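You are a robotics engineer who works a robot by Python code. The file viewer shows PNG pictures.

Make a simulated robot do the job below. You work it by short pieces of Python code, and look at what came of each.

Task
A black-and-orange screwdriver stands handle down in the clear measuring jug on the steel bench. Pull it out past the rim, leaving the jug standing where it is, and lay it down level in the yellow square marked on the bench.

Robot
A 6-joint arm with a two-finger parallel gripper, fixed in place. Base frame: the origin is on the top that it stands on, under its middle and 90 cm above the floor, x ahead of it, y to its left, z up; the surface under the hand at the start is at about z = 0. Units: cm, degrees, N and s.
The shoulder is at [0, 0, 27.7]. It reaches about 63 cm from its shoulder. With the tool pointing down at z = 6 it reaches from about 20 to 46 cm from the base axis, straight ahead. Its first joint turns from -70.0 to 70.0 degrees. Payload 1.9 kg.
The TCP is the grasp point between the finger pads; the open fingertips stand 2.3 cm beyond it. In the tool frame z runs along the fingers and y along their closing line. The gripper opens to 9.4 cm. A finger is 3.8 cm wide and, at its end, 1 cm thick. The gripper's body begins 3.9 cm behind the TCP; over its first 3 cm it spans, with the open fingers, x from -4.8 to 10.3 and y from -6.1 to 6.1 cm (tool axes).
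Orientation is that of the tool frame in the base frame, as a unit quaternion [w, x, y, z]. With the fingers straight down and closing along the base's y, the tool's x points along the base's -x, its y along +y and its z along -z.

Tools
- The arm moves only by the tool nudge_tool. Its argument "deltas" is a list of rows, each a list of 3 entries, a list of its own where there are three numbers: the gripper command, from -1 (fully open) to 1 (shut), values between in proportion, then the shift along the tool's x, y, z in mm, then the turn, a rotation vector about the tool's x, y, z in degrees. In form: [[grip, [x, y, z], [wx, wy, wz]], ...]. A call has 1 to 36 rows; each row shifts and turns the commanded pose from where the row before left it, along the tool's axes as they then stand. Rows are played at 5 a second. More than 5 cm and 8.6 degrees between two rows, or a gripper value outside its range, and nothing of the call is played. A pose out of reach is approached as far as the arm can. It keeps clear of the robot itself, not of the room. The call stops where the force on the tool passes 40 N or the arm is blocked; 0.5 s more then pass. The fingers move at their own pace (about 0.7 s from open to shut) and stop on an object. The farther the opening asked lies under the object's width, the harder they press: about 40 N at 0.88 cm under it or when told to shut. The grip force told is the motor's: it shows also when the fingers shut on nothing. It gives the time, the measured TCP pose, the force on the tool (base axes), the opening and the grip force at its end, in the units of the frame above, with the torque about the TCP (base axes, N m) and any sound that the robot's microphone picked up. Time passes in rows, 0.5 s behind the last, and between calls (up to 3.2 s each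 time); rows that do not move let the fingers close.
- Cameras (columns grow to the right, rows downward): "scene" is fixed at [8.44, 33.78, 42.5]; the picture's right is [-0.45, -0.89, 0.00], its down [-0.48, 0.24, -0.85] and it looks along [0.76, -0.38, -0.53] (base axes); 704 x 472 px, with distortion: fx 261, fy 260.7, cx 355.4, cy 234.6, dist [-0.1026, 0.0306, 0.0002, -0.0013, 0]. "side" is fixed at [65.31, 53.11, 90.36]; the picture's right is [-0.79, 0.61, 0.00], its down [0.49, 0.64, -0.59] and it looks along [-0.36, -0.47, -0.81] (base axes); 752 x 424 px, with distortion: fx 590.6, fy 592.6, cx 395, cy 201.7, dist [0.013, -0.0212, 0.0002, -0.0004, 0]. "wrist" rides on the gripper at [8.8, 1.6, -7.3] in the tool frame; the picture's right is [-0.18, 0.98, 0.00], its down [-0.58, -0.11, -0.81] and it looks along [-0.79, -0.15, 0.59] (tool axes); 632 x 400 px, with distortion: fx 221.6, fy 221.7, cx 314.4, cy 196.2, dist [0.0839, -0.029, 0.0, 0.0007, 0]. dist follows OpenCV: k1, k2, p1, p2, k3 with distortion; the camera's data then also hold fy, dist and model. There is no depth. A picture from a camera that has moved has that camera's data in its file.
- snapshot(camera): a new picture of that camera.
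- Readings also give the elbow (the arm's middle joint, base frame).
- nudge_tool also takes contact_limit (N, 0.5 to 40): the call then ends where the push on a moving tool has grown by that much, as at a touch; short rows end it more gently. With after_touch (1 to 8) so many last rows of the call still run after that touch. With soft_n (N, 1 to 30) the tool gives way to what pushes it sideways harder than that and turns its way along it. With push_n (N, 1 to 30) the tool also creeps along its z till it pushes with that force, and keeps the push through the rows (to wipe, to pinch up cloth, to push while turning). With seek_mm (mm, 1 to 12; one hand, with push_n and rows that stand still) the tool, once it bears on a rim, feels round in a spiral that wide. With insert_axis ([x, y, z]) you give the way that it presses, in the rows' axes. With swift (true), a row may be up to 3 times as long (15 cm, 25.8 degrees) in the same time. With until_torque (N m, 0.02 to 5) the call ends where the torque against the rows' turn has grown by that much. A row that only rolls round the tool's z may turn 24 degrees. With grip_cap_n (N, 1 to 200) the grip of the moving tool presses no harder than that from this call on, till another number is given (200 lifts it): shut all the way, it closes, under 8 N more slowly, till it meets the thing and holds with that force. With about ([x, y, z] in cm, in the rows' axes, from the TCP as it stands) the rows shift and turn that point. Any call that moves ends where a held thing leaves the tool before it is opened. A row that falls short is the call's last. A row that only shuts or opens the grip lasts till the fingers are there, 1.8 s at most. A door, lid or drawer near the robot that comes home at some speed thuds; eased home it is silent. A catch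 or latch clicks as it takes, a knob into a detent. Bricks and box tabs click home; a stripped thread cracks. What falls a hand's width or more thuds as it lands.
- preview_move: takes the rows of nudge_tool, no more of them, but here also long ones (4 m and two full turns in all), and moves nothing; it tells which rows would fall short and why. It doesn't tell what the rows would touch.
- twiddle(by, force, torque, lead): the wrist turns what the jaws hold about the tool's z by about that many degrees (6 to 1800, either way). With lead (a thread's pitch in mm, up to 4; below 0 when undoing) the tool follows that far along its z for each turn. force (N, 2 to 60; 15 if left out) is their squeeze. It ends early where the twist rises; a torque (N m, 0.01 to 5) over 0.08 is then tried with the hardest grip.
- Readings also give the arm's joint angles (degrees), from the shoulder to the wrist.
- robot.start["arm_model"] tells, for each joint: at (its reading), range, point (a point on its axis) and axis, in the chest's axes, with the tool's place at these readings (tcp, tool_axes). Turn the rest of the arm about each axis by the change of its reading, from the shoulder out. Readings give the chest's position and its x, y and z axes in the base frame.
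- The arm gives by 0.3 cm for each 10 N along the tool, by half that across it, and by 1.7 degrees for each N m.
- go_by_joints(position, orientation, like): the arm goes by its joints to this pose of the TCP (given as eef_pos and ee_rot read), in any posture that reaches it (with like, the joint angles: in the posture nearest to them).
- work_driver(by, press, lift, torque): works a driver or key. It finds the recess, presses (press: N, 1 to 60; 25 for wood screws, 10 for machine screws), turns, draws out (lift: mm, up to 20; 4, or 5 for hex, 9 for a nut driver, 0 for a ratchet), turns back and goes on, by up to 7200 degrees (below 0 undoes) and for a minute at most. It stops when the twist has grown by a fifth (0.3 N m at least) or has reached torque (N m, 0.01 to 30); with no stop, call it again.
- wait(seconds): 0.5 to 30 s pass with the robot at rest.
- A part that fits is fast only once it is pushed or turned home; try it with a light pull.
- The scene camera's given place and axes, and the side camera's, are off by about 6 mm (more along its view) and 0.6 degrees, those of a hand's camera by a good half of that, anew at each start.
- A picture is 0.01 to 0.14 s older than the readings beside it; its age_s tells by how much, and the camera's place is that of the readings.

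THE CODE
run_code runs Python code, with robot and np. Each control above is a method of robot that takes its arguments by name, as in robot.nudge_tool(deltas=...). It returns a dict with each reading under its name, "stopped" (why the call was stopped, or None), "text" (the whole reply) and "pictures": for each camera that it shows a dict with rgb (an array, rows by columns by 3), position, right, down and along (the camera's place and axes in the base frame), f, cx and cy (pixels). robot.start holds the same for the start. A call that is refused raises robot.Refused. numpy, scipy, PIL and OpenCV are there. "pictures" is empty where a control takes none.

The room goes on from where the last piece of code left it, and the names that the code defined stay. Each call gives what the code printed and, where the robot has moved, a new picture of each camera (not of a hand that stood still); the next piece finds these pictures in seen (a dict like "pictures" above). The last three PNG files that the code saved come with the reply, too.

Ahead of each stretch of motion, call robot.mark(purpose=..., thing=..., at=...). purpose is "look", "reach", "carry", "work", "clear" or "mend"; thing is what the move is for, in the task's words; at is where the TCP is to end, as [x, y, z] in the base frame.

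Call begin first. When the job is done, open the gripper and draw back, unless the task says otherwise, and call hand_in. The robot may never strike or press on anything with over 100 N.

Request:
begin()

```text
The code runs in /workdir/runs/start0.
t: 0.0
eef_pos: [25.89, 12.51, 39.2]
ee_rot: [0.0, 0.001, 1.0, 0.001]
ft_force: [1.0, -0.5, -0.9]
wrist_torque: [0.0, 0.01, -0.01]
opening: 9.39
gripper_force: 0.0
joint angles: [-25.7, 14.2, 0.0, 71.6, -38.4, 115.5, -12.6]
elbow: [7.68, 3.7, 52.34]
chest position: [-0.03, 0.11, 27.65]
chest axes: [[1.0, 0.0, 0.0], [0.0, 1.0, 0.0], [0.0, 0.0, 1.0]]
at 0 s; pictures: scene, wrist, side
```

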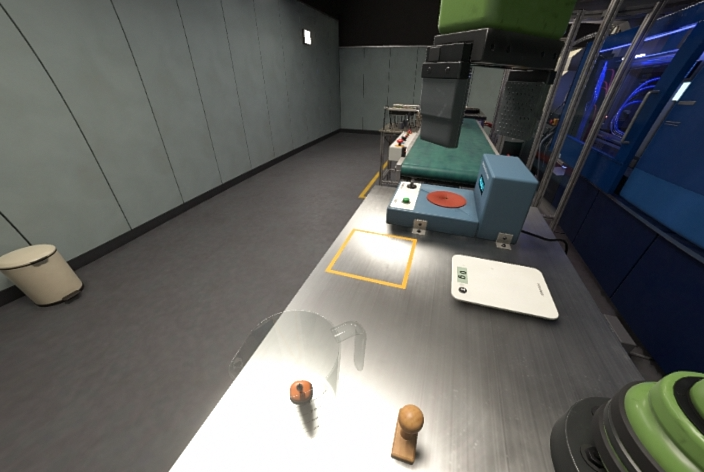

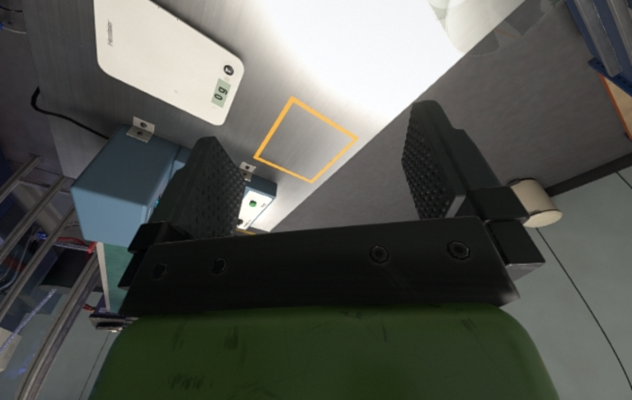

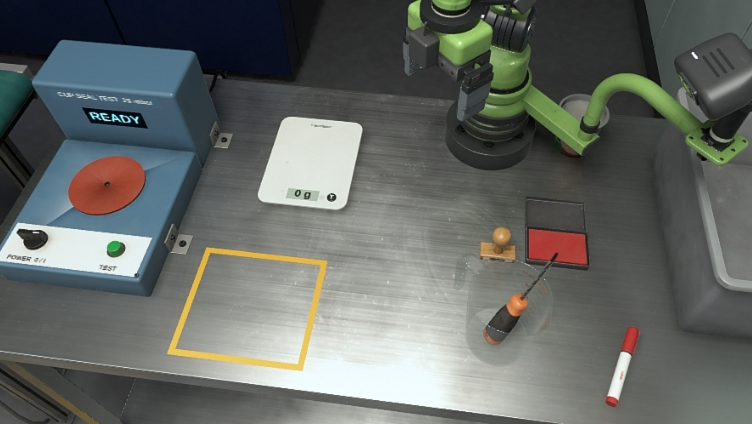

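```python
import numpy as np, cv2
from PIL import Image
s=robot.start
print(s.keys())
print(s['arm_model'])
for k,p in s['pictures'].items():
    print(k,{a:b for a,b in p.items() if a!='rgb'})
def crop(p,box,sc,name,gamma=1):
    im=Image.fromarray(p['rgb']).crop(box)
    im=im.resize((im.width*sc,im.height*sc),Image.BICUBIC)
    if gamma!=1:
        im=Image.fromarray((255*(np.array(im)/255.)**gamma).astype(np.uint8))
    im.save(name)
P=s['pictures']
crop(P['side'],(440,220,600,380),6,'a.png')
crop(P['scene'],(215,290,395,470),6,'b.png')
```

```text
dict_keys(['stopped', 'text', 't', 'eef_pos', 'ee_rot', 'ft_force', 'wrist_torque', 'opening', 'gripper_force', 'joint angles', 'elbow', 'chest position', 'chest axes', 'pictures', 'arm_model'])
{'at': [-25.73, 14.16, 0.0, 71.65, -38.35, 115.49, -12.58], 'range': [[-68.0, 68.0], [-84.0, 118.0], [0.0, 0.0], [2.0, 147.0], [-164.0, 164.0], [-164.0, 164.0], [-172.0, 172.0]], 'point': [[0.0, 0.0, -10.7], [0.0, 0.0, 0.0], [1.7, 0.82, 7.5], [7.8, 3.76, 24.38], [13.46, 6.49, 27.29], [25.83, 12.45, 28.29], [25.83, 12.45, 22.29]], 'axis': [[0.0, 0.0, -1.0], [-0.4341, 0.9009, 0.0], [0.0, 0.0, 0.0], [-0.4341, 0.9009, 0.0], [0.8984, 0.4329, 0.0731], [0.19, 0.8454, -0.4993], [0.0002, 0.001, -1.0]], 'slides': [False, False, False, False, False, False, False], 'tcp': [25.83, 12.46, 11.59], 'tool_axes': [[-1.0, 0.0015, -0.0002], [0.0015, 1.0, 0.001], [0.0002, 0.001, -1.0]]}
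scene {'position': array([ 8.44, 33.78, 42.5 ]), 'right': array([-0.447 , -0.8945,  0.    ]), 'down': array([-0.4776,  0.2386, -0.8456]), 'along': array([ 0.7564, -0.378 , -0.5339]), 'f': 261.0, 'cx': 355.4, 'cy': 234.6, 'fy': 260.7, 'dist': array([-0.1026,  0.0306,  0.0002, -0.0013,  0.    ]), 'model': 'radial', 'age_s': 0.027}
wrist {'position': array([17.  , 14.01, 46.74]), 'right': array([0.1854, 0.9826, 0.0031]), 'down': array([ 0.5802, -0.112 ,  0.8067]), 'along': array([ 0.7931, -0.1478, -0.5909]), 'f': 221.6, 'cx': 314.4, 'cy': 196.2, 'fy': 221.7, 'dist': array([ 0.0839, -0.029 ,  0.    ,  0.0007,  0.    ]), 'model': 'radial', 'age_s': 0.02}
side {'position': array([65.31, 53.11, 90.36]), 'right': array([-0.7903,  0.6127,  0.    ]), 'down': array([ 0.4949,  0.6383, -0.5896]), 'along': array([-0.3613, -0.466 , -0.8077]), 'f': 590.6, 'cx': 395.0, 'cy': 201.7, 'fy': 592.6, 'dist': array([ 0.013 , -0.0212,  0.0002, -0.0004,  0.    ]), 'model': 'radial', 'age_s': 0.089}
at 0 s; pictures: a.png, b.png
```

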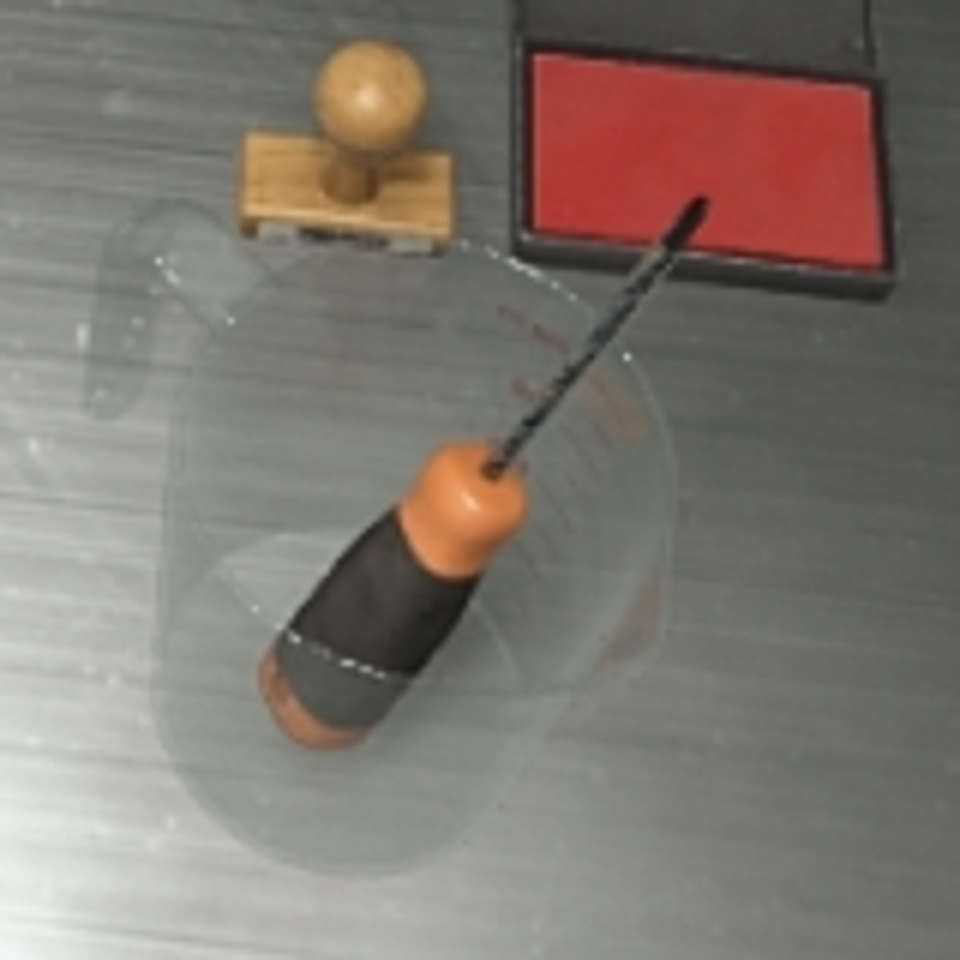

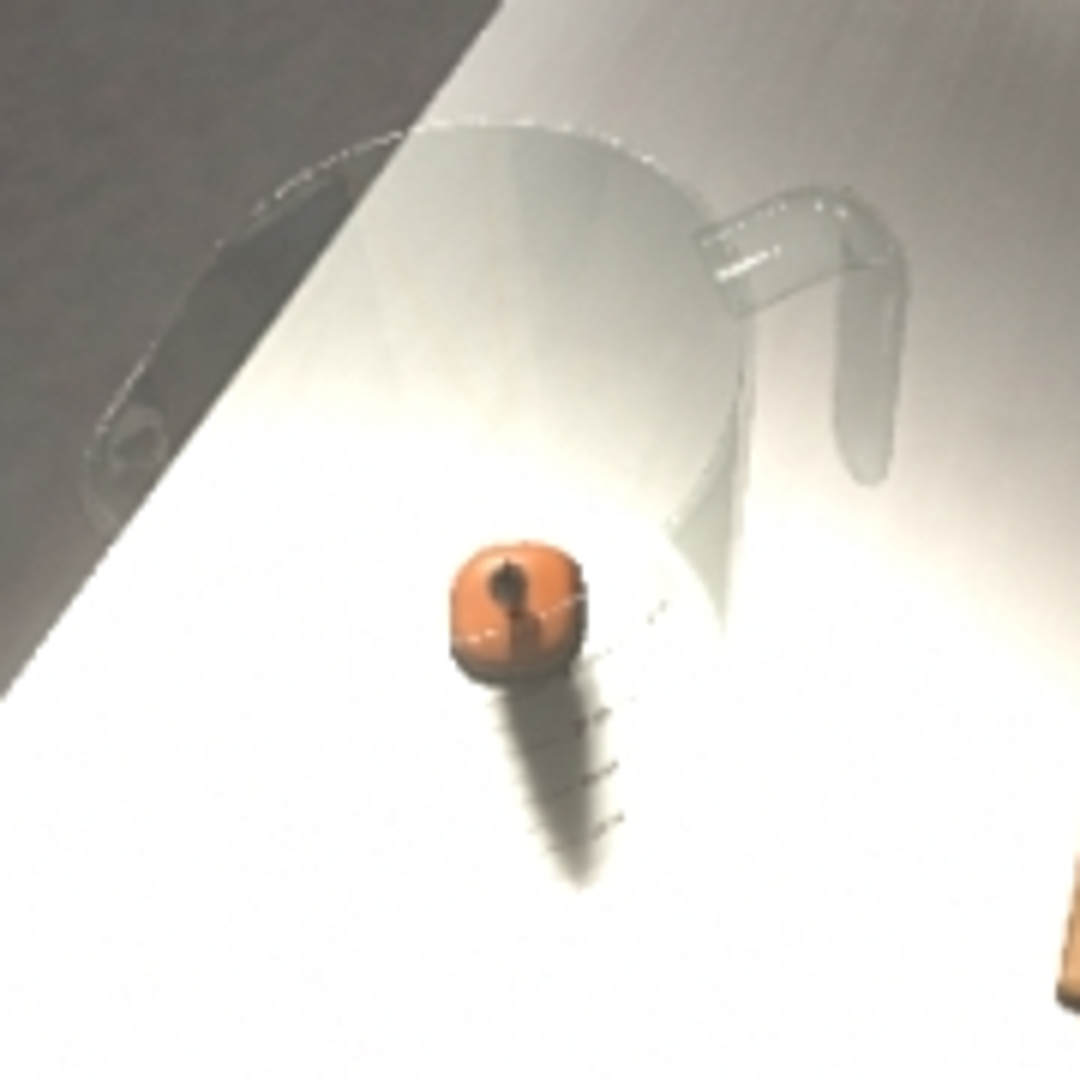

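```python
from scipy.spatial.transform import Rotation as Rot
from scipy.optimize import least_squares
def K(p): return np.array([[p['f'],0,p['cx']],[0,p['fy'],p['cy']],[0,0,1.]])
def Rc(p):
    M=np.array([p['right'],p['down'],p['along']]); u,_,vt=np.linalg.svd(M); return u@vt
def ray(p,uv):
    x=cv2.undistortPointsIter(np.array([[uv]],float),K(p),np.array(p['dist']),None,None,(3,100,1e-9))[0,0]
    d=Rc(p).T@np.array([x[0],x[1],1]); return np.array(p['position'],float),d/np.linalg.norm(d)
def proj(p,X):
    X=np.atleast_2d(np.array(X,float)); Xc=(X-p['position'])@Rc(p).T
    return cv2.projectPoints(Xc,np.zeros(3),np.zeros(3),K(p),np.array(p['dist']))[0][:,0]
def onz(p,uv,z=0):
    o,d=ray(p,uv); return o+d*(z-o[2])/d[2]
def tri(*obs):
    A=np.zeros((3,3));b=np.zeros(3);rs=[ray(p,uv) for p,uv in obs]
    for o,d in rs:
        M=np.eye(3)-np.outer(d,d);A+=M;b+=M@o
    X=np.linalg.solve(A,b)
    return X,[round(float(np.linalg.norm(np.cross(X-o,d))),2) for o,d in rs]
np.set_printoptions(precision=2,suppress=True,linewidth=150)
sd=lambda x,y:(440+(x+.5)/6-.5,220+(y+.5)/6-.5)
sc=lambda x,y:(215+(x+.5)/6-.5,290+(y+.5)/6-.5)
S,C,W=P['side'],P['scene'],P['wrist']
print('tip',tri((S,sd(703,200)),(C,sc(508,578))))
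print('neck',tri((S,sd(492,470)),(C,sc(512,595))))
print('butt',tri((S,sd(312,705)),(C,sc(520,620))))
for a,b,c in [((207,248),(417,238),(253,157)),((327,261),(406,288),(291,96)),((303,370),(326,271),(359,138)),((167,353),(353,229),(311,183))]:
    print(onz(S,a),onz(C,b),onz(W,c),tri((S,a),(C,b),(W,c)))
def avg(cam,n=8):
    ims=[]
    for i in range(n):
        r=robot.snapshot(camera=cam); p=r['pictures'][cam]; ims.append(p['rgb'].astype(float))
    p=dict(p); p['rgbf']=np.mean(ims,0); p['rgb']=p['rgbf'].round().astype(np.uint8); return p
S=avg('side');C=avg('scene');W=avg('wrist')
crop(S,(0,0,752,424),2,'a.png')
crop(C,(0,0,704,472),2,'b.png')
crop(W,(380,0,632,120),5,'c.png')
```

```text
tip (array([21.06, 33.  , 19.33]), [0.0, 0.0])
neck (array([25.5 , 32.71, 10.51]), [0.03, 0.03])
butt (array([29.66, 32.39,  1.39]), [0.06, 0.06])
[ 57.74 -11.56   0.  ] [ 58.66 -12.03   0.  ] [ 57.82 -11.38   0.  ] (array([ 57.72, -11.23,   0.5 ]), [0.07, 0.23, 0.25])
[42.29  3.83  0.  ] [42.65  3.57  0.  ] [42.37  4.16  0.  ] (array([42.28,  4.05,  0.38]), [0.1, 0.18, 0.2])
[56.23 17.87  0.  ] [56.65 17.91  0.  ] [56.67 18.53  0.  ] (array([56.19, 18.22,  0.55]), [0.16, 0.17, 0.25])
[71.83  2.23  0.  ] [71.96  2.89  0.  ] [72.28  2.58  0.  ] (array([71.85,  2.69,  0.26]), [0.27, 0.32, 0.08])
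at 0 s; pictures: a.png, b.png, c.png
```

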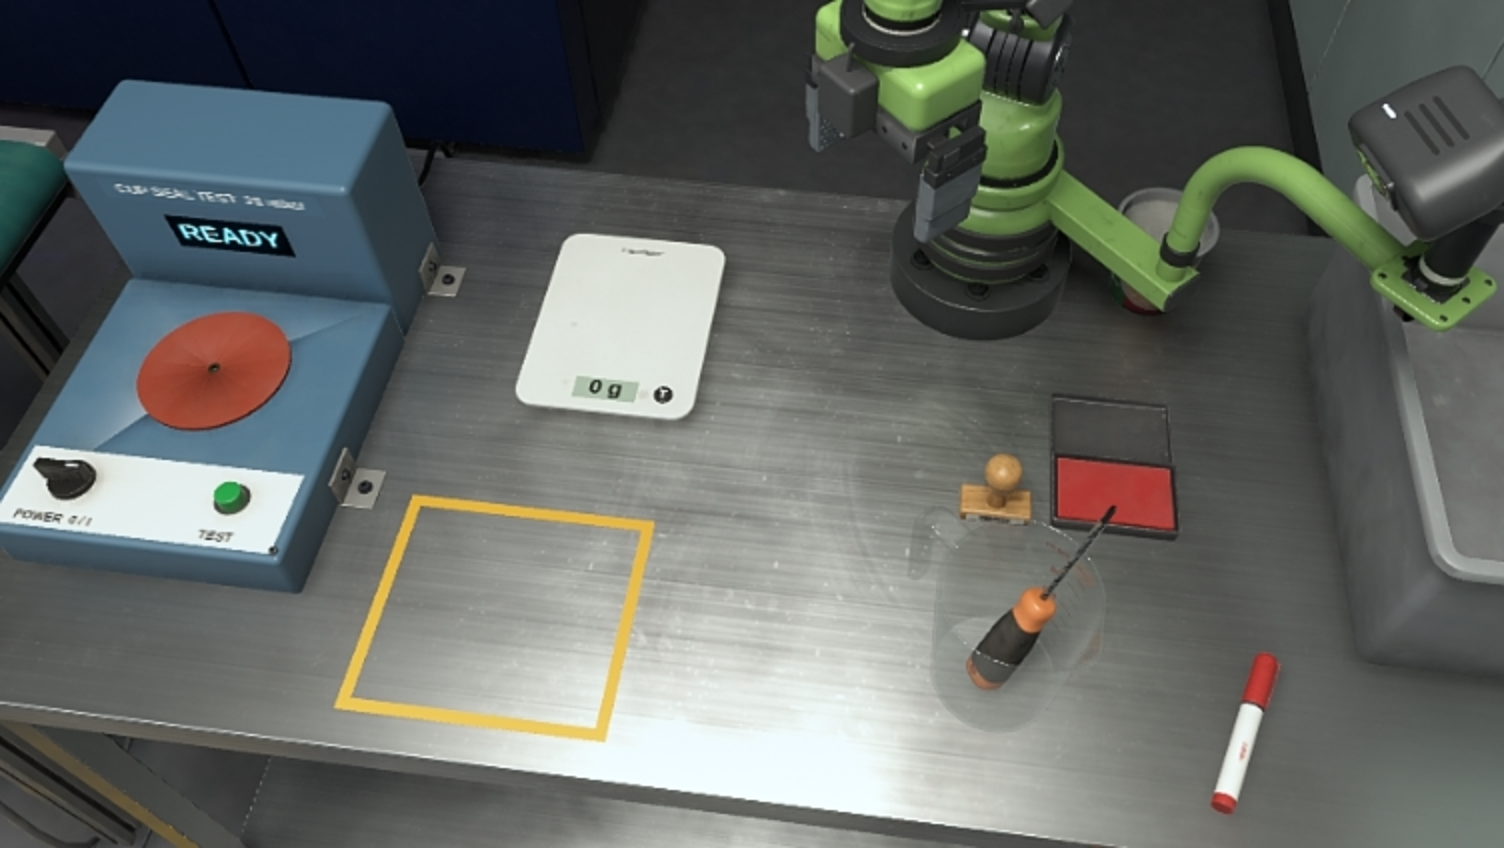

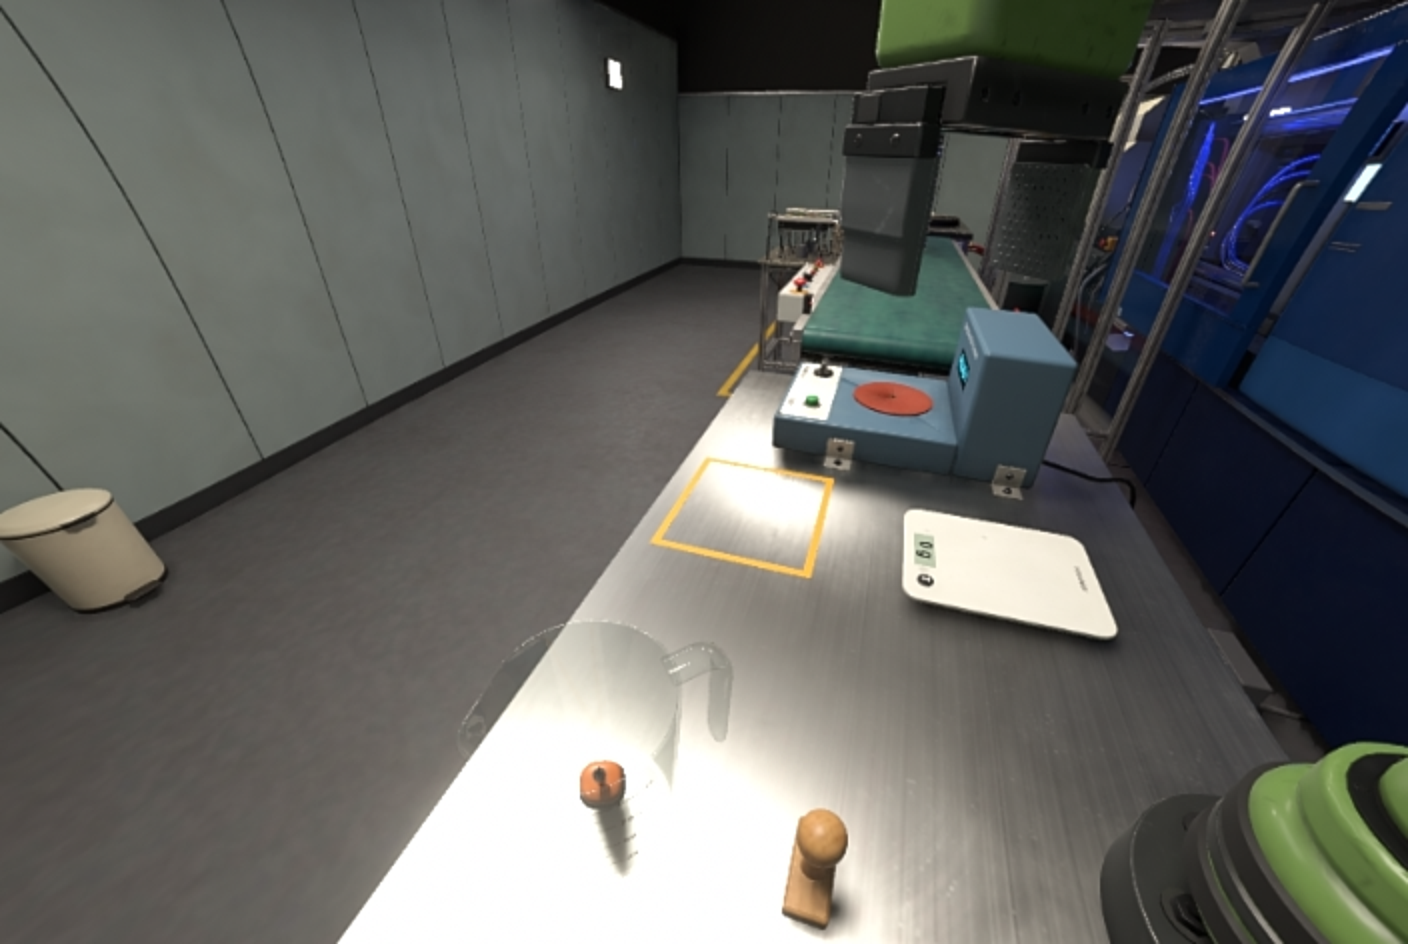

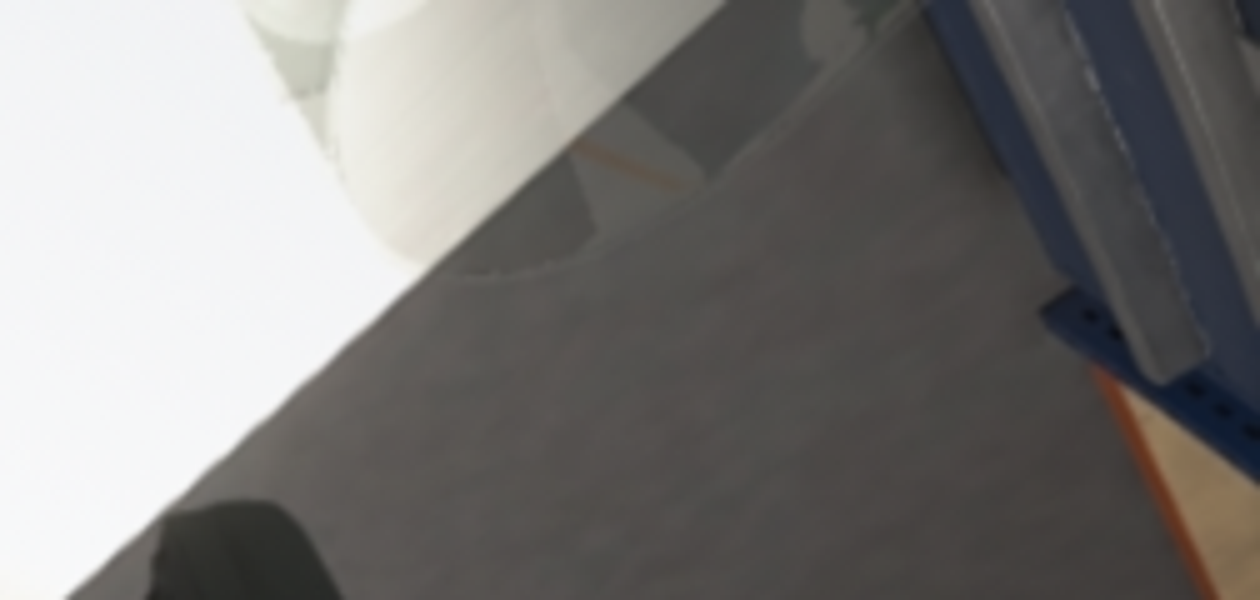

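```python
def enh(p,box,sc,name,lo,hi):
    a=p['rgbf'][box[1]:box[3],box[0]:box[2]]
    a=cv2.resize(a,None,fx=sc,fy=sc,interpolation=cv2.INTER_CUBIC)
    Image.fromarray(np.clip((a-lo)/(hi-lo)*255,0,255).astype(np.uint8)).save(name)
enh(S,(440,220,600,380),6,'a.png',70,190)
enh(C,(400,20,580,170),6,'b.png',0,140)
enh(W,(100,80,560,330),3,'c.png',0,100)
```

```text
at 0 s; pictures: a.png, b.png, c.png
```

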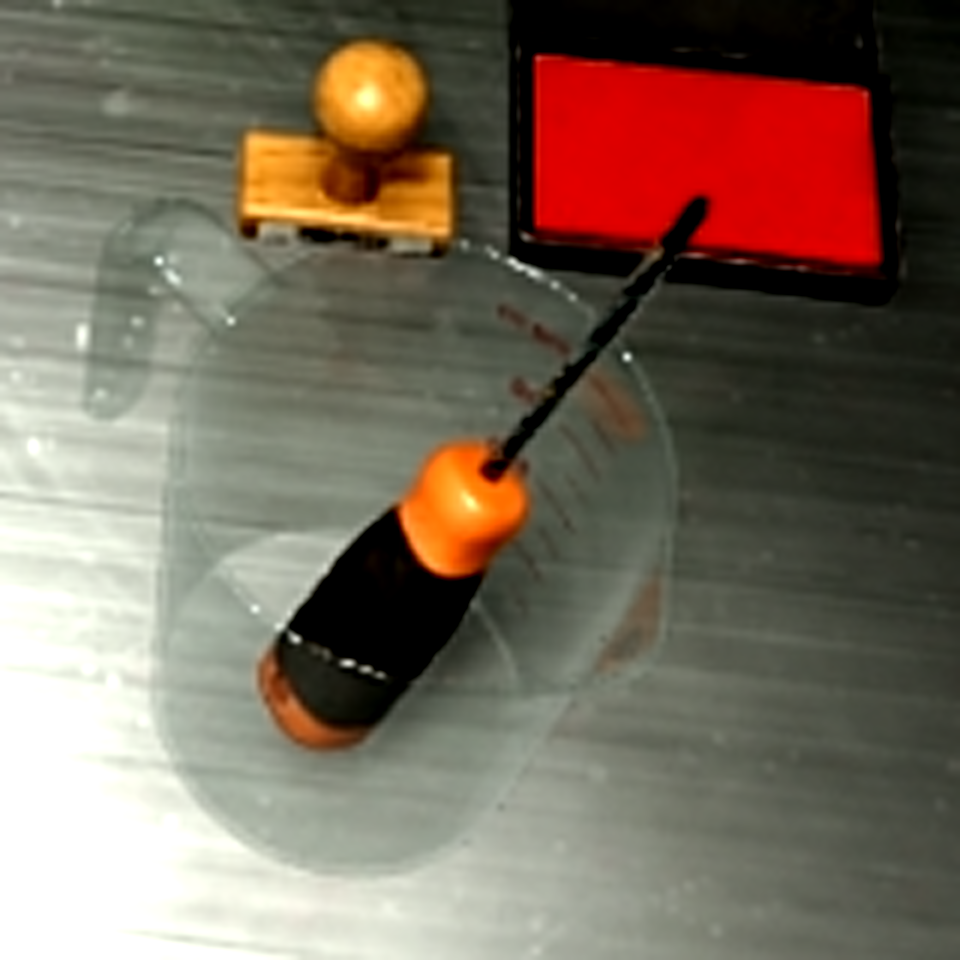

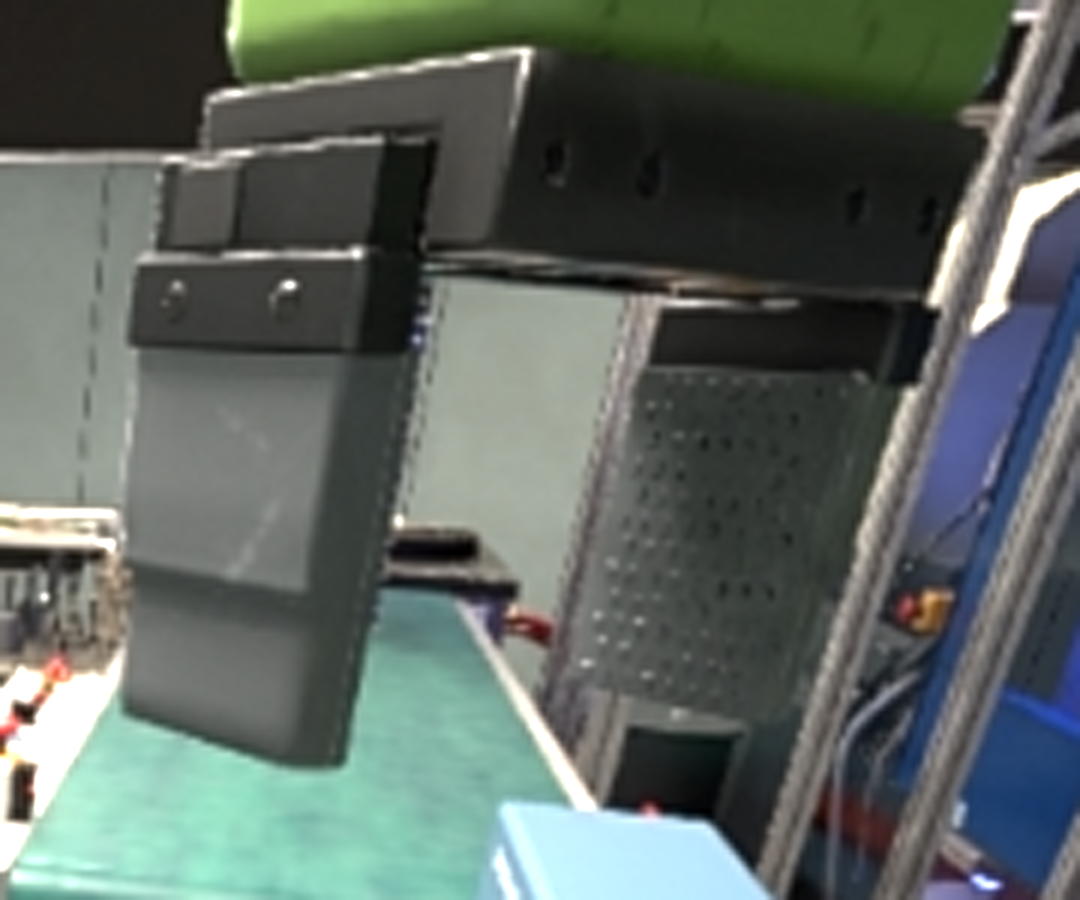

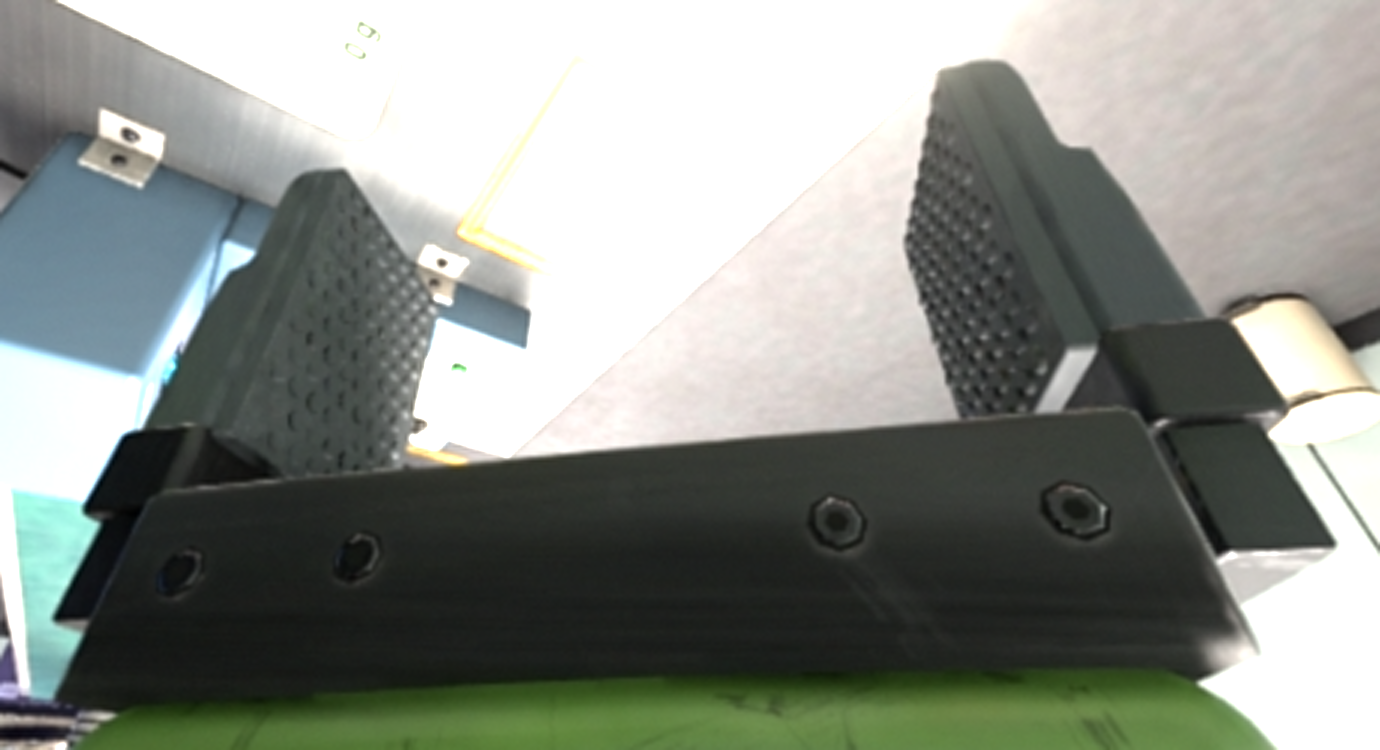

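```python
rimS=[sd(*p) for p in [(465,245),(520,266),(572,297),(627,357),(662,420),(232,320),(195,380),(183,460),(205,545),(255,609),(295,637),(350,664),(385,675),(290,265)]]
rimC=[sc(*p) for p in [(262,207),(310,170),(370,145),(480,122),(565,127),(650,160),(745,370),(715,460),(672,522),(580,598),(490,635),(460,642)]]
wr=lambda x,y:(380+(x+.5)/5-.5,(y+.5)/5-.5)
rimW=[wr(*p) for p in [(480,280),(560,262),(600,240),(400,258),(345,190),(330,100)]]
def f(v):
    r=[]
    for p,pts in ((S,rimS),(C,rimC)):
        for uv in pts:
            X=onz(p,uv,v[2]); r.append(np.hypot(*(X[:2]-v[:2]))-v[3])
    return r
o=least_squares(f,[29,32,14,6]);print(o.x,o.fun)
print([round(np.hypot(*(onz(W,uv,o.x[2])[:2]-o.x[:2])),2) for uv in rimW])
bot=np.array([onz(S,sd(*p),0.3) for p in [(155,720),(190,800),(260,858),(350,877),(430,858),(490,815)]])
print(least_squares(lambda v:np.hypot(*(bot[:,:2]-v[:2]).T)-v[2],[29,32,5]).x)
def pose(r):
    q=r['ee_rot']; return np.array(r['eef_pos'],float),Rot.from_quat([q[1],q[2],q[3],q[0]]).as_matrix()
p0,R0=pose(s)
pts=np.array([[1.9,4.7,2.3],[-1.9,4.7,2.3],[1.9,-4.7,2.3],[-1.9,-4.7,2.3],[1.9,5.7,2.3],[-1.9,5.7,2.3]])
print('wrist',(proj(W,p0+pts@R0.T)-[100,80]+.5)*3)
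print('scene',(proj(C,p0+pts@R0.T)-[400,20]+.5)*6)
print('side',(proj(S,p0+pts@R0.T)-[390,0]+.5)*7)
enh(S,(390,0,550,140),7,'a.png',0,200)
AM=s['arm_model'];q0=np.array(AM['at']);ch=np.array(s['chest position'])
def fk(q,allp=False):
    R=np.eye(3);t=np.zeros(3);ps=[]
    for i in range(7):
        a=np.array(AM['axis'][i]);p=np.array(AM['point'][i])
        ps.append(R@p+t+ch)
        if np.linalg.norm(a)<.5: continue
        Ri=Rot.from_rotvec(a/np.linalg.norm(a)*np.radians(q[i]-q0[i])).as_matrix()
        t=t+R@(p-Ri@p);R=R@Ri
    out=(R@np.array(AM['tcp'])+t+ch,R@np.array(AM['tool_axes']).T)
    return out+(np.array(ps),) if allp else out
idx=[0,1,3,4,5,6];rg=np.array(AM['range'])[idx]
def ik(p,R,qi):
    def g(v):
        q=np.zeros(7);q[idx]=v;pp,RR=fk(q)
        return np.r_[pp-p,20*Rot.from_matrix(RR@R.T).as_rotvec()]
    o=least_squares(g,np.clip(np.array(qi)[idx],rg[:,0]+.01,rg[:,1]-.01),bounds=(rg[:,0],rg[:,1]))
    q=np.zeros(7);q[idx]=o.x;return q,np.linalg.norm(o.fun)
tip=np.array([21.06,33,19.33]);d=np.array([29.66,32.39,1.39])-tip;d/=np.linalg.norm(d)
n=np.cross(d,[0,1,0]);n/=np.linalg.norm(n); n*=np.sign(-n[0]); yy=np.cross(n,d); yy*=np.sign(yy[1])
print(d,n,yy)
def graspR(th,ph,d=d):
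    th,ph=np.radians([th,ph]); g=np.cos(ph)*n+np.sin(ph)*yy
    z=np.cos(th)*d+np.sin(th)*g; x=-np.sin(th)*d+np.cos(th)*g
    return np.array([x,np.cross(z,x),z]).T
for th in (55,60,65,70):
  for ph in (0,20,40,60,90):
    R=graspR(th,ph); pt=np.array([0.5,0,1.5]); p=tip+2.4*d-R@pt
    q,e=ik(p,R,q0)
    cs=np.array([[x,y,2.3] for x in(-1.9,1.9) for y in (-2.3,2.3)])@R.T+p
    print(th,ph,p,R[:,2],q,round(e,2),'low',cs[:,2].min().round(1))
```

```text
[28.56 32.54 14.8   5.87] [ 0.04 -0.02 -0.03 -0.14 -0.11 -0.25 -0.17 -0.07  0.06  0.06 -0.02 -0.07 -0.08 -0.04  0.01  0.12  0.04  0.04  0.09  0.12  0.08  0.08  0.08  0.09
  0.06  0.05]
[np.float64(5.46), np.float64(5.48), np.float64(5.35), np.float64(5.28), np.float64(5.32), np.float64(5.54)]
[28.68 32.32  4.92]
wrist [[921.31  85.48]
 [892.67 252.04]
 [379.31 173.65]
 [464.36 306.48]
 [989.63  73.19]
 [944.9  245.14]]
scene [[306.59 807.13]
 [131.45 746.73]
 [719.69 754.15]
 [533.32 705.9 ]
 [252.23 814.41]
 [ 80.03 752.36]]
side [[627.46 758.85]
 [469.05 852.65]
 [294.85 481.02]
 [139.57 564.64]
 [665.16 790.33]
 [506.43 885.32]]
[ 0.43 -0.03 -0.9 ] [-0.9   0.   -0.43] [ 0.01  1.   -0.03]
55 0 [23.27 32.94 18.23] [-0.49 -0.02 -0.87] [-46.44  72.76   0.    24.63 -26.58 130.43   1.5 ] 0.0 low 15.2
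55 20 [23.18 32.42 18.2 ] [-0.44  0.26 -0.86] [-42.38  55.37   0.    63.87   5.49  87.12  21.51] 0.0 low 15.0
55 40 [22.94 31.97 18.1 ] [-0.31  0.51 -0.8 ] [-39.67  46.18   0.    87.51  32.18  60.79  23.48] 0.0 low 14.6
55 60 [22.57 31.63 17.94] [-0.11  0.69 -0.71] [-39.2   40.67   0.   106.76  70.23  43.97   7.11] 0.0 low 14.3
55 90 [21.88 31.43 17.62] [ 0.26  0.8  -0.54] [-45.53  39.84   0.   127.71 134.33  54.16 -37.59] 0.0 low 14.0
60 0 [23.36 32.94 18.12] [-0.56 -0.02 -0.83] [-45.17  79.28   0.    12.27 -33.89 146.48  -7.72] 0.43 low 15.1
60 20 [23.27 32.41 18.1 ] [-0.51  0.28 -0.81] [-40.89  58.33   0.    60.01   6.1   93.48  17.39] 0.0 low 14.9
60 40 [23.02 31.94 17.99] [-0.37  0.54 -0.75] [-37.87  48.48   0.    85.63  33.76  66.44  18.06] 0.0 low 14.5
60 60 [22.64 31.6  17.82] [-0.16  0.73 -0.66] [-37.08  42.85   0.   105.97  70.45  50.74   1.19] 0.0 low 14.2
60 90 [21.94 31.39 17.5 ] [ 0.23  0.85 -0.47] [-43.2   42.52   0.   128.04 127.85  62.98 -40.29] 0.0 low 14.0
65 0 [23.44 32.93 18.01] [-0.63 -0.01 -0.77] [-43.96  80.4    0.    12.27 -33.42 150.3  -10.81] 1.06 low 15.0
65 20 [23.34 32.4  17.98] [-0.58  0.3  -0.76] [-39.56  61.57   0.    55.78   6.24 100.16  13.55] 0.0 low 14.7
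65 40 [23.09 31.92 17.88] [-0.44  0.57 -0.7 ] [-36.26  51.01   0.    83.46  34.61  72.32  13.25] 0.0 low 14.4
65 60 [22.71 31.57 17.71] [-0.22  0.77 -0.6 ] [-35.18  45.32   0.   104.77  69.65  57.55  -3.78] 0.0 low 14.1
65 90 [22.   31.36 17.37] [ 0.19  0.89 -0.41] [-41.    45.51   0.   127.73 121.45  71.39 -43.36] 0.0 low 13.9
70 0 [23.5  32.93 17.89] [-0.7  -0.01 -0.71] [-42.84  81.6    0.    12.27 -33.51 154.64 -14.26] 1.67 low 14.9
70 20 [23.41 32.39 17.86] [-0.64  0.31 -0.7 ] [-38.38  65.11   0.    51.08   5.92 107.21   9.91] 0.0 low 14.6
70 40 [23.16 31.91 17.76] [-0.49  0.59 -0.64] [-34.86  53.77   0.    81.    34.89  78.37   8.94] 0.0 low 14.3
70 60 [22.77 31.56 17.59] [-0.27  0.8  -0.53] [-33.51  48.03   0.   103.18  68.16  64.34  -8.09] 0.0 low 14.1
70 90 [22.06 31.35 17.25] [ 0.16  0.93 -0.33] [-38.99  48.71   0.   126.79 115.08  79.35 -46.61] 0.0 low 13.9
at 0 s; pictures: a.png
```

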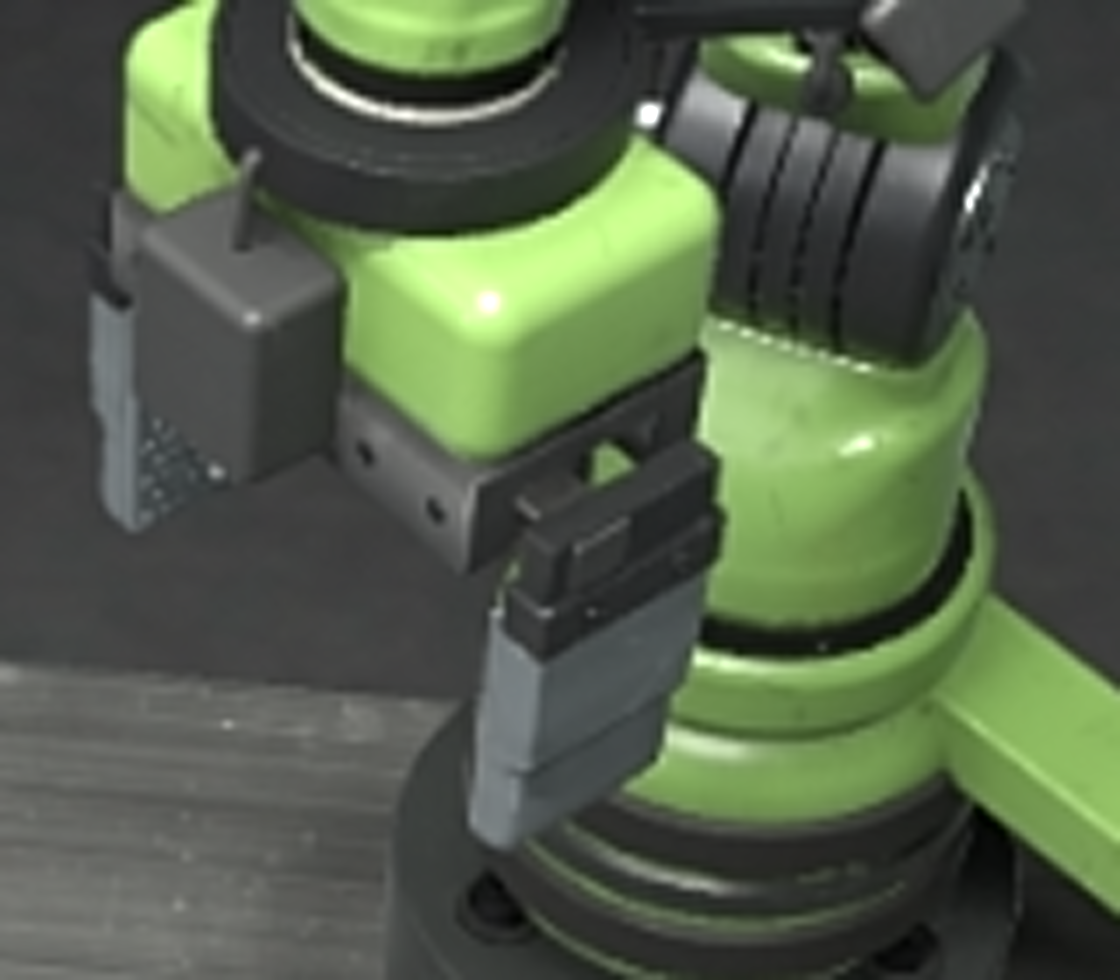

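```python
enh(S,(60,100,380,390),4,'a.png',0,255)
enh(C,(315,170,565,330),5,'b.png',0,255)
enh(W,(80,0,380,240),4,'c.png',0,255)
```

```text
at 0 s; pictures: a.png, b.png, c.png
```

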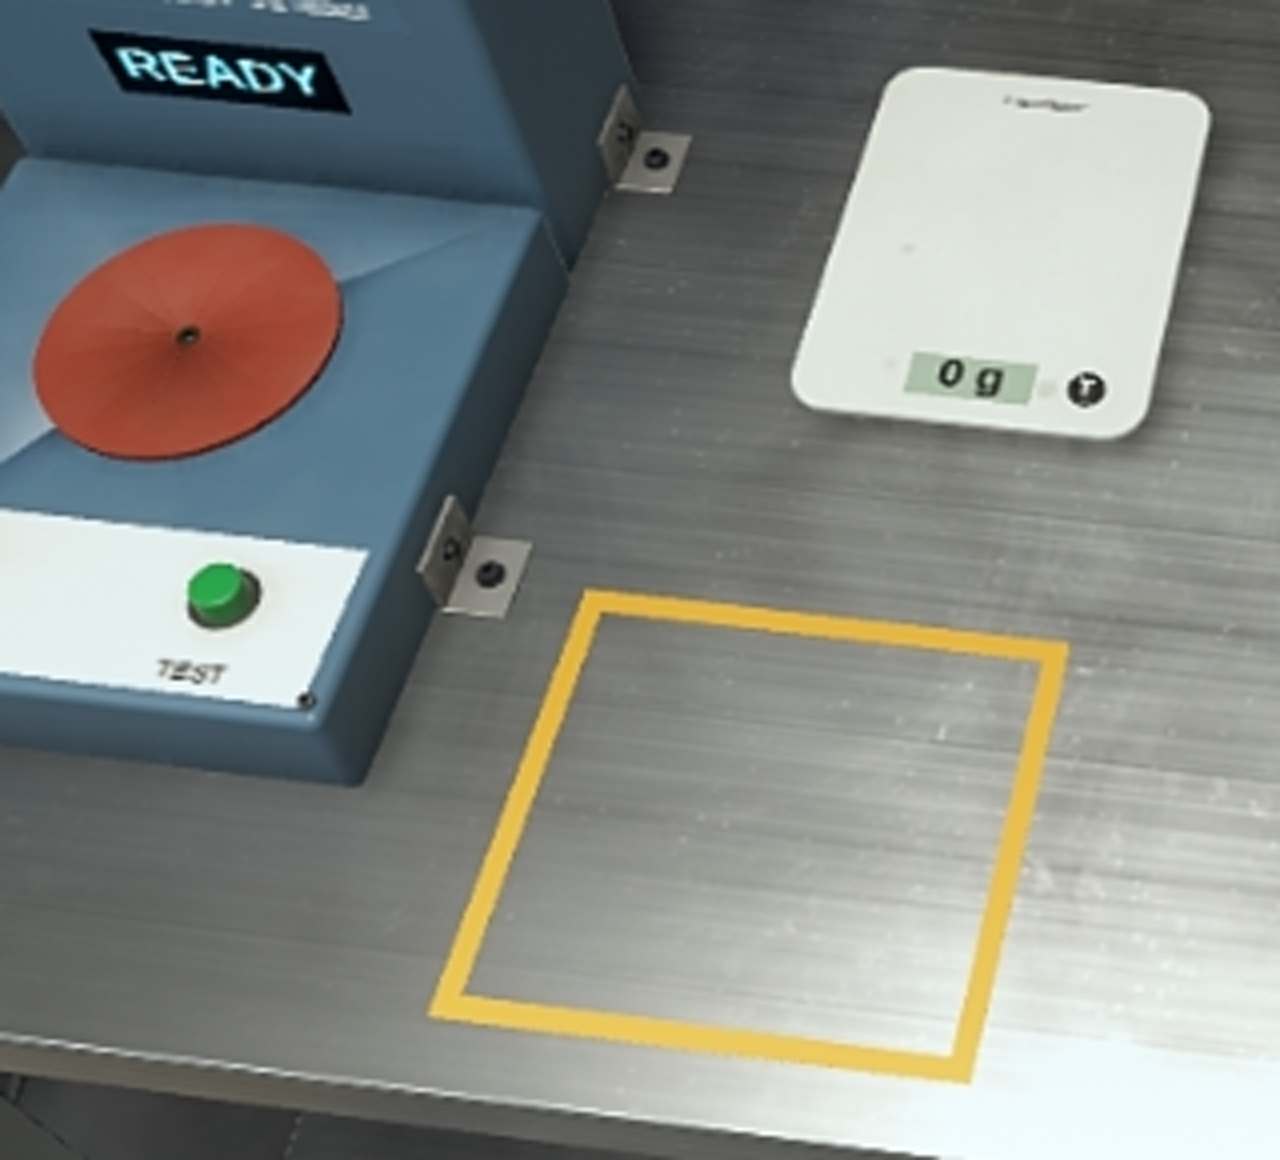

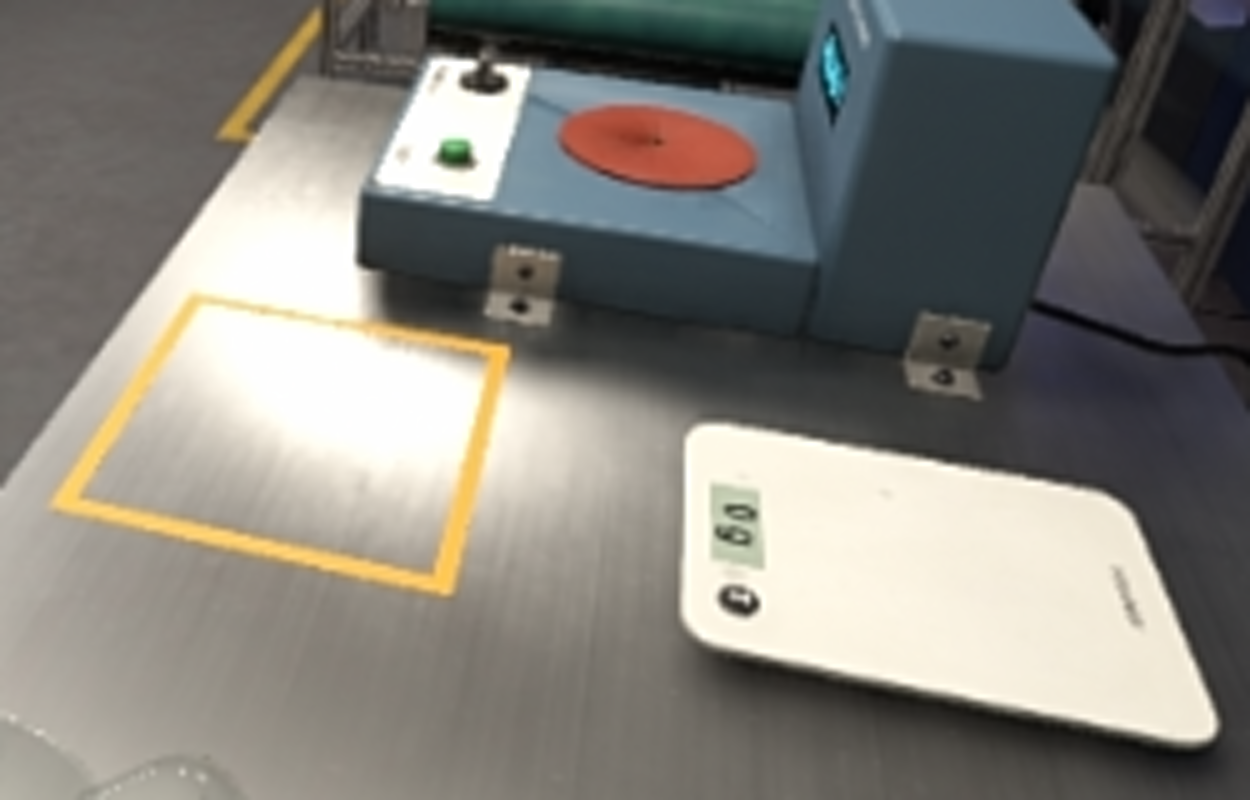

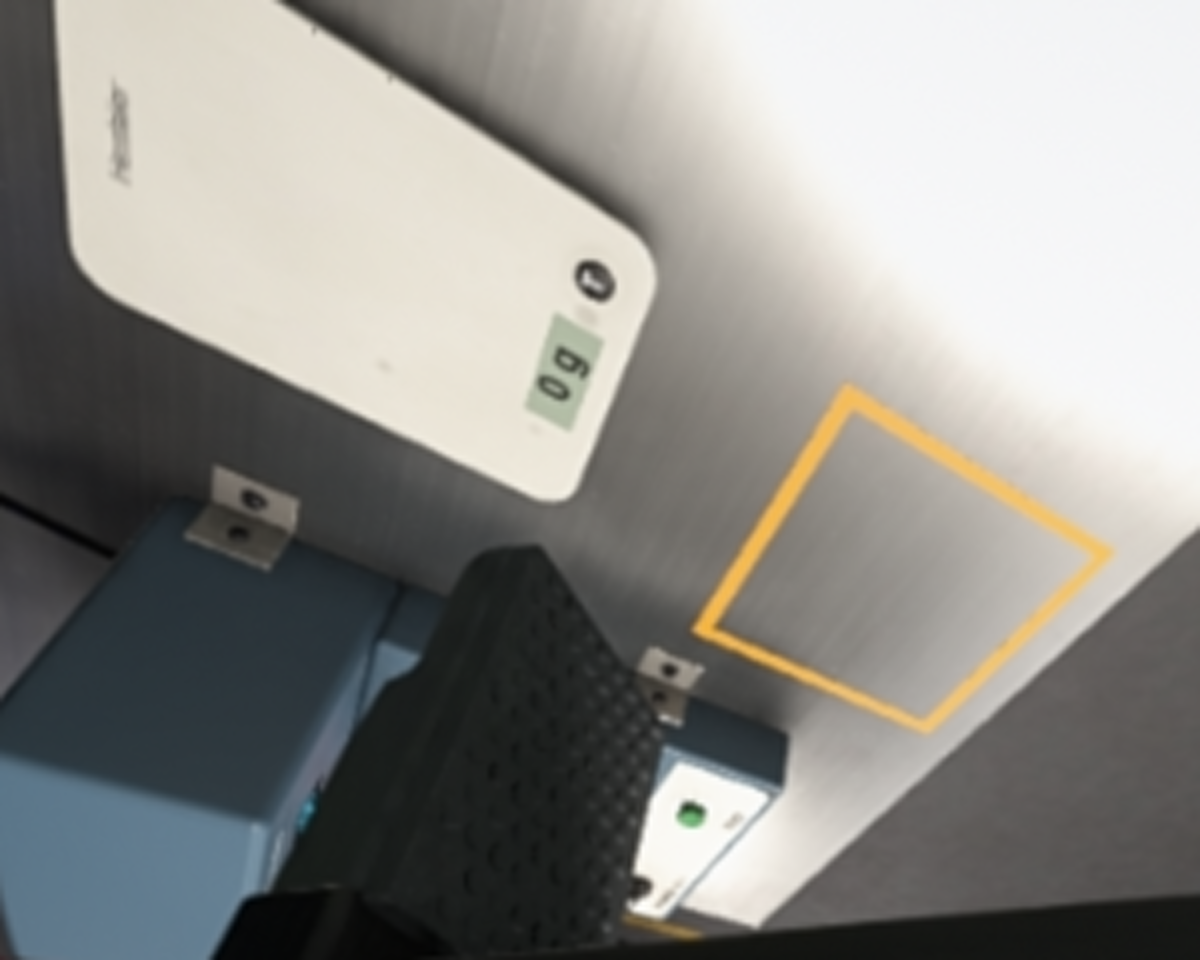

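```python
def cv(x0,y0,k): return lambda x,y:(x0+(x+.5)/k-.5,y0+(y+.5)/k-.5)
a=cv(60,100,4);b=cv(315,170,5);c=cv(80,0,4);a2=cv(390,0,7);b2=cv(400,20,6);c2=cv(100,80,3);h=cv(0,0,2)
views={'S':('side',S,None),'C':('scene',C,None),'W0':('wrist',W,None)}
L={'A':{'S':a(585,589),'C':b(512,347),'W0':c(692,631)},
'B':{'S':a(1070,645),'C':b(453,597),'W0':c(848,383)},
'Cc':{'S':a(970,1084),'C':b(50,508),'W0':c(1115,552)},
'D':{'S':a(428,1016),'C':b(192,294),'W0':c(927,733)},
'T':{'S':a(1086,389),'C':b(739,600),'W0':c(595,281)},
's1':{'S':a(489,573),'C':b(519,305),'W0':c(669,669)},
's2':{'S':a(656,158),'C':b(943,377),'W0':c(254,498)},
'spot':{'S':a(908,248),'C':b(885,493),'W0':c(384,366)},
'zero':{'S':a(951,373),'C':b(740,512),'W0':c(553,387)},
'logo':{'S':a(1046,104),'C':b(1128,596),'W0':c(120,134)},
'grn':{'S':a(215,585),'C':b(454,146),'W0':c(692,818)},
'disc':{'S':a(188,335),'C':b(657,140)},
'knob':{'S':sd(371,96),'C':h(822,835)},
'tip':{'S':sd(703,200),'C':sc(508,578)},
'neck':{'S':sd(492,470),'C':sc(512,595)},
}
onb=['A','B','Cc','D']
# finger corners: (view, tool pose, sx, sy, pixel)
FC=[('W0',(p0,R0),1,1,c2(940,70)),('W0',(p0,R0),-1,1,c2(904,243)),('W0',(p0,R0),1,-1,c2(345,168)),('W0',(p0,R0),-1,-1,c2(440,305)),
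('C',(p0,R0),1,1,b2(345,768)),('S',(p0,R0),-1,1,a2(468,832)),('S',(p0,R0),-1,-1,a2(135,535))]
def adj(p,v):
    p=dict(p);R=Rc(p);p['position']=np.array(p['position'])+R.T@v[:3]
    R2=Rot.from_rotvec(np.radians(v[3:])).as_matrix().T@R
    p['right'],p['down'],p['along']=R2;return p
ci={'side':0,'scene':1,'wrist':2}
rims={'S':rimS,'C':rimC,'W0':rimW}
lines={}
def BA(verbose=True):
    names=list(L)
    X0=[tri(*[(views[v][1],uv) for v,uv in L[k].items()])[0] for k in names]
    x0=np.r_[np.zeros(18),[1.9,4.7,2.3],[28.5,32.5,14.8,5.8],np.ravel(X0)]
    def res(x,show=False):
        cams={v:adj(p,x[6*ci[t]:6*ci[t]+6]) for v,(t,p,_) in views.items()}
        r=list(x[:18]/np.array([.4,.4,.6,.4,.4,.4]*2+[.25,.25,.35,.25,.25,.25]))
        r+=list((x[18:21]-[1.9,4.7,2.3])/[.05,.15,.07])
        X=dict(zip(names,x[25:].reshape(-1,3)))
        for k in names:
            for v,uv in L[k].items():
                e=proj(cams[v],X[k])[0]-uv; r+=list(e/.5)
                if show and np.linalg.norm(e)>1: print(k,v,e)
            if k in onb: r.append(X[k][2]/.05)
        for v,(p,R),sx,sy,uv in FC:
            e=proj(cams[v],p+R@(x[18:21]*[sx,sy,1]))[0]-uv; r+=list(e/1.)
            if show: print('f',v,e)
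        for v,pts in rims.items():
            for uv in pts: r.append((np.hypot(*(onz(cams[v],uv,x[23])[:2]-x[21:23]))-x[24])/.15)
        dd=X['neck']-X['tip']
        for v,pts in lines.items():
            for uv in pts:
                o,e=ray(cams[v],uv);m=np.cross(e,dd);m/=np.linalg.norm(m);r.append(m@(o-X['tip'])/.06)
                if show: print('l',v,round(r[-1]*.06,2))
        return (cams,X) if show else np.array(r)
    o=least_squares(res,x0,loss='soft_l1',f_scale=1.5)
    cams,X=res(o.x,True)
    sig=np.sqrt(np.diag(np.linalg.inv(o.jac.T@o.jac)))
    print(o.x[:18].reshape(3,6),o.x[18:21],o.x[21:25],o.cost)
    for k in onb+['tip','neck']: print(k,X[k],sig[25:].reshape(-1,3)[names.index(k)])
    return o.x,cams,X
xb,cams,X=BA()
print(tri((cams['S'],sd(312,705)),(cams['C'],sc(520,620))))
```

```text
f W0 [-0.47 -0.39]
f W0 [0.15 0.81]
f W0 [ 0.23 -0.41]
f W0 [0.07 0.06]
f C [-0.58 -0.1 ]
f S [0.48 0.18]
f S [-0.24  0.01]
[[ 0.04  0.09 -0.05 -0.25  0.06 -0.25]
 [-0.63  0.52  0.37  0.2   0.29 -0.  ]
 [ 0.14  0.    0.68  0.06  0.13  0.05]] [1.86 4.84 2.28] [28.62 32.9  14.58  5.83] 14.089190469809857
A [ 58.03 -11.07  -0.  ] [0.21 0.22 0.05]
B [42.5   4.53 -0.  ] [0.16 0.16 0.05]
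Cc [56.56 18.54  0.  ] [0.2  0.18 0.05]
D [72.09  3.08 -0.  ] [0.24 0.23 0.05]
tip [21.15 33.41 19.2 ] [0.12 0.13 0.16]
neck [25.61 33.11 10.39] [0.13 0.14 0.18]
(array([29.77, 32.79,  1.27]), [0.04, 0.04])
at 0 s; pictures: none, as the robot has not moved
```

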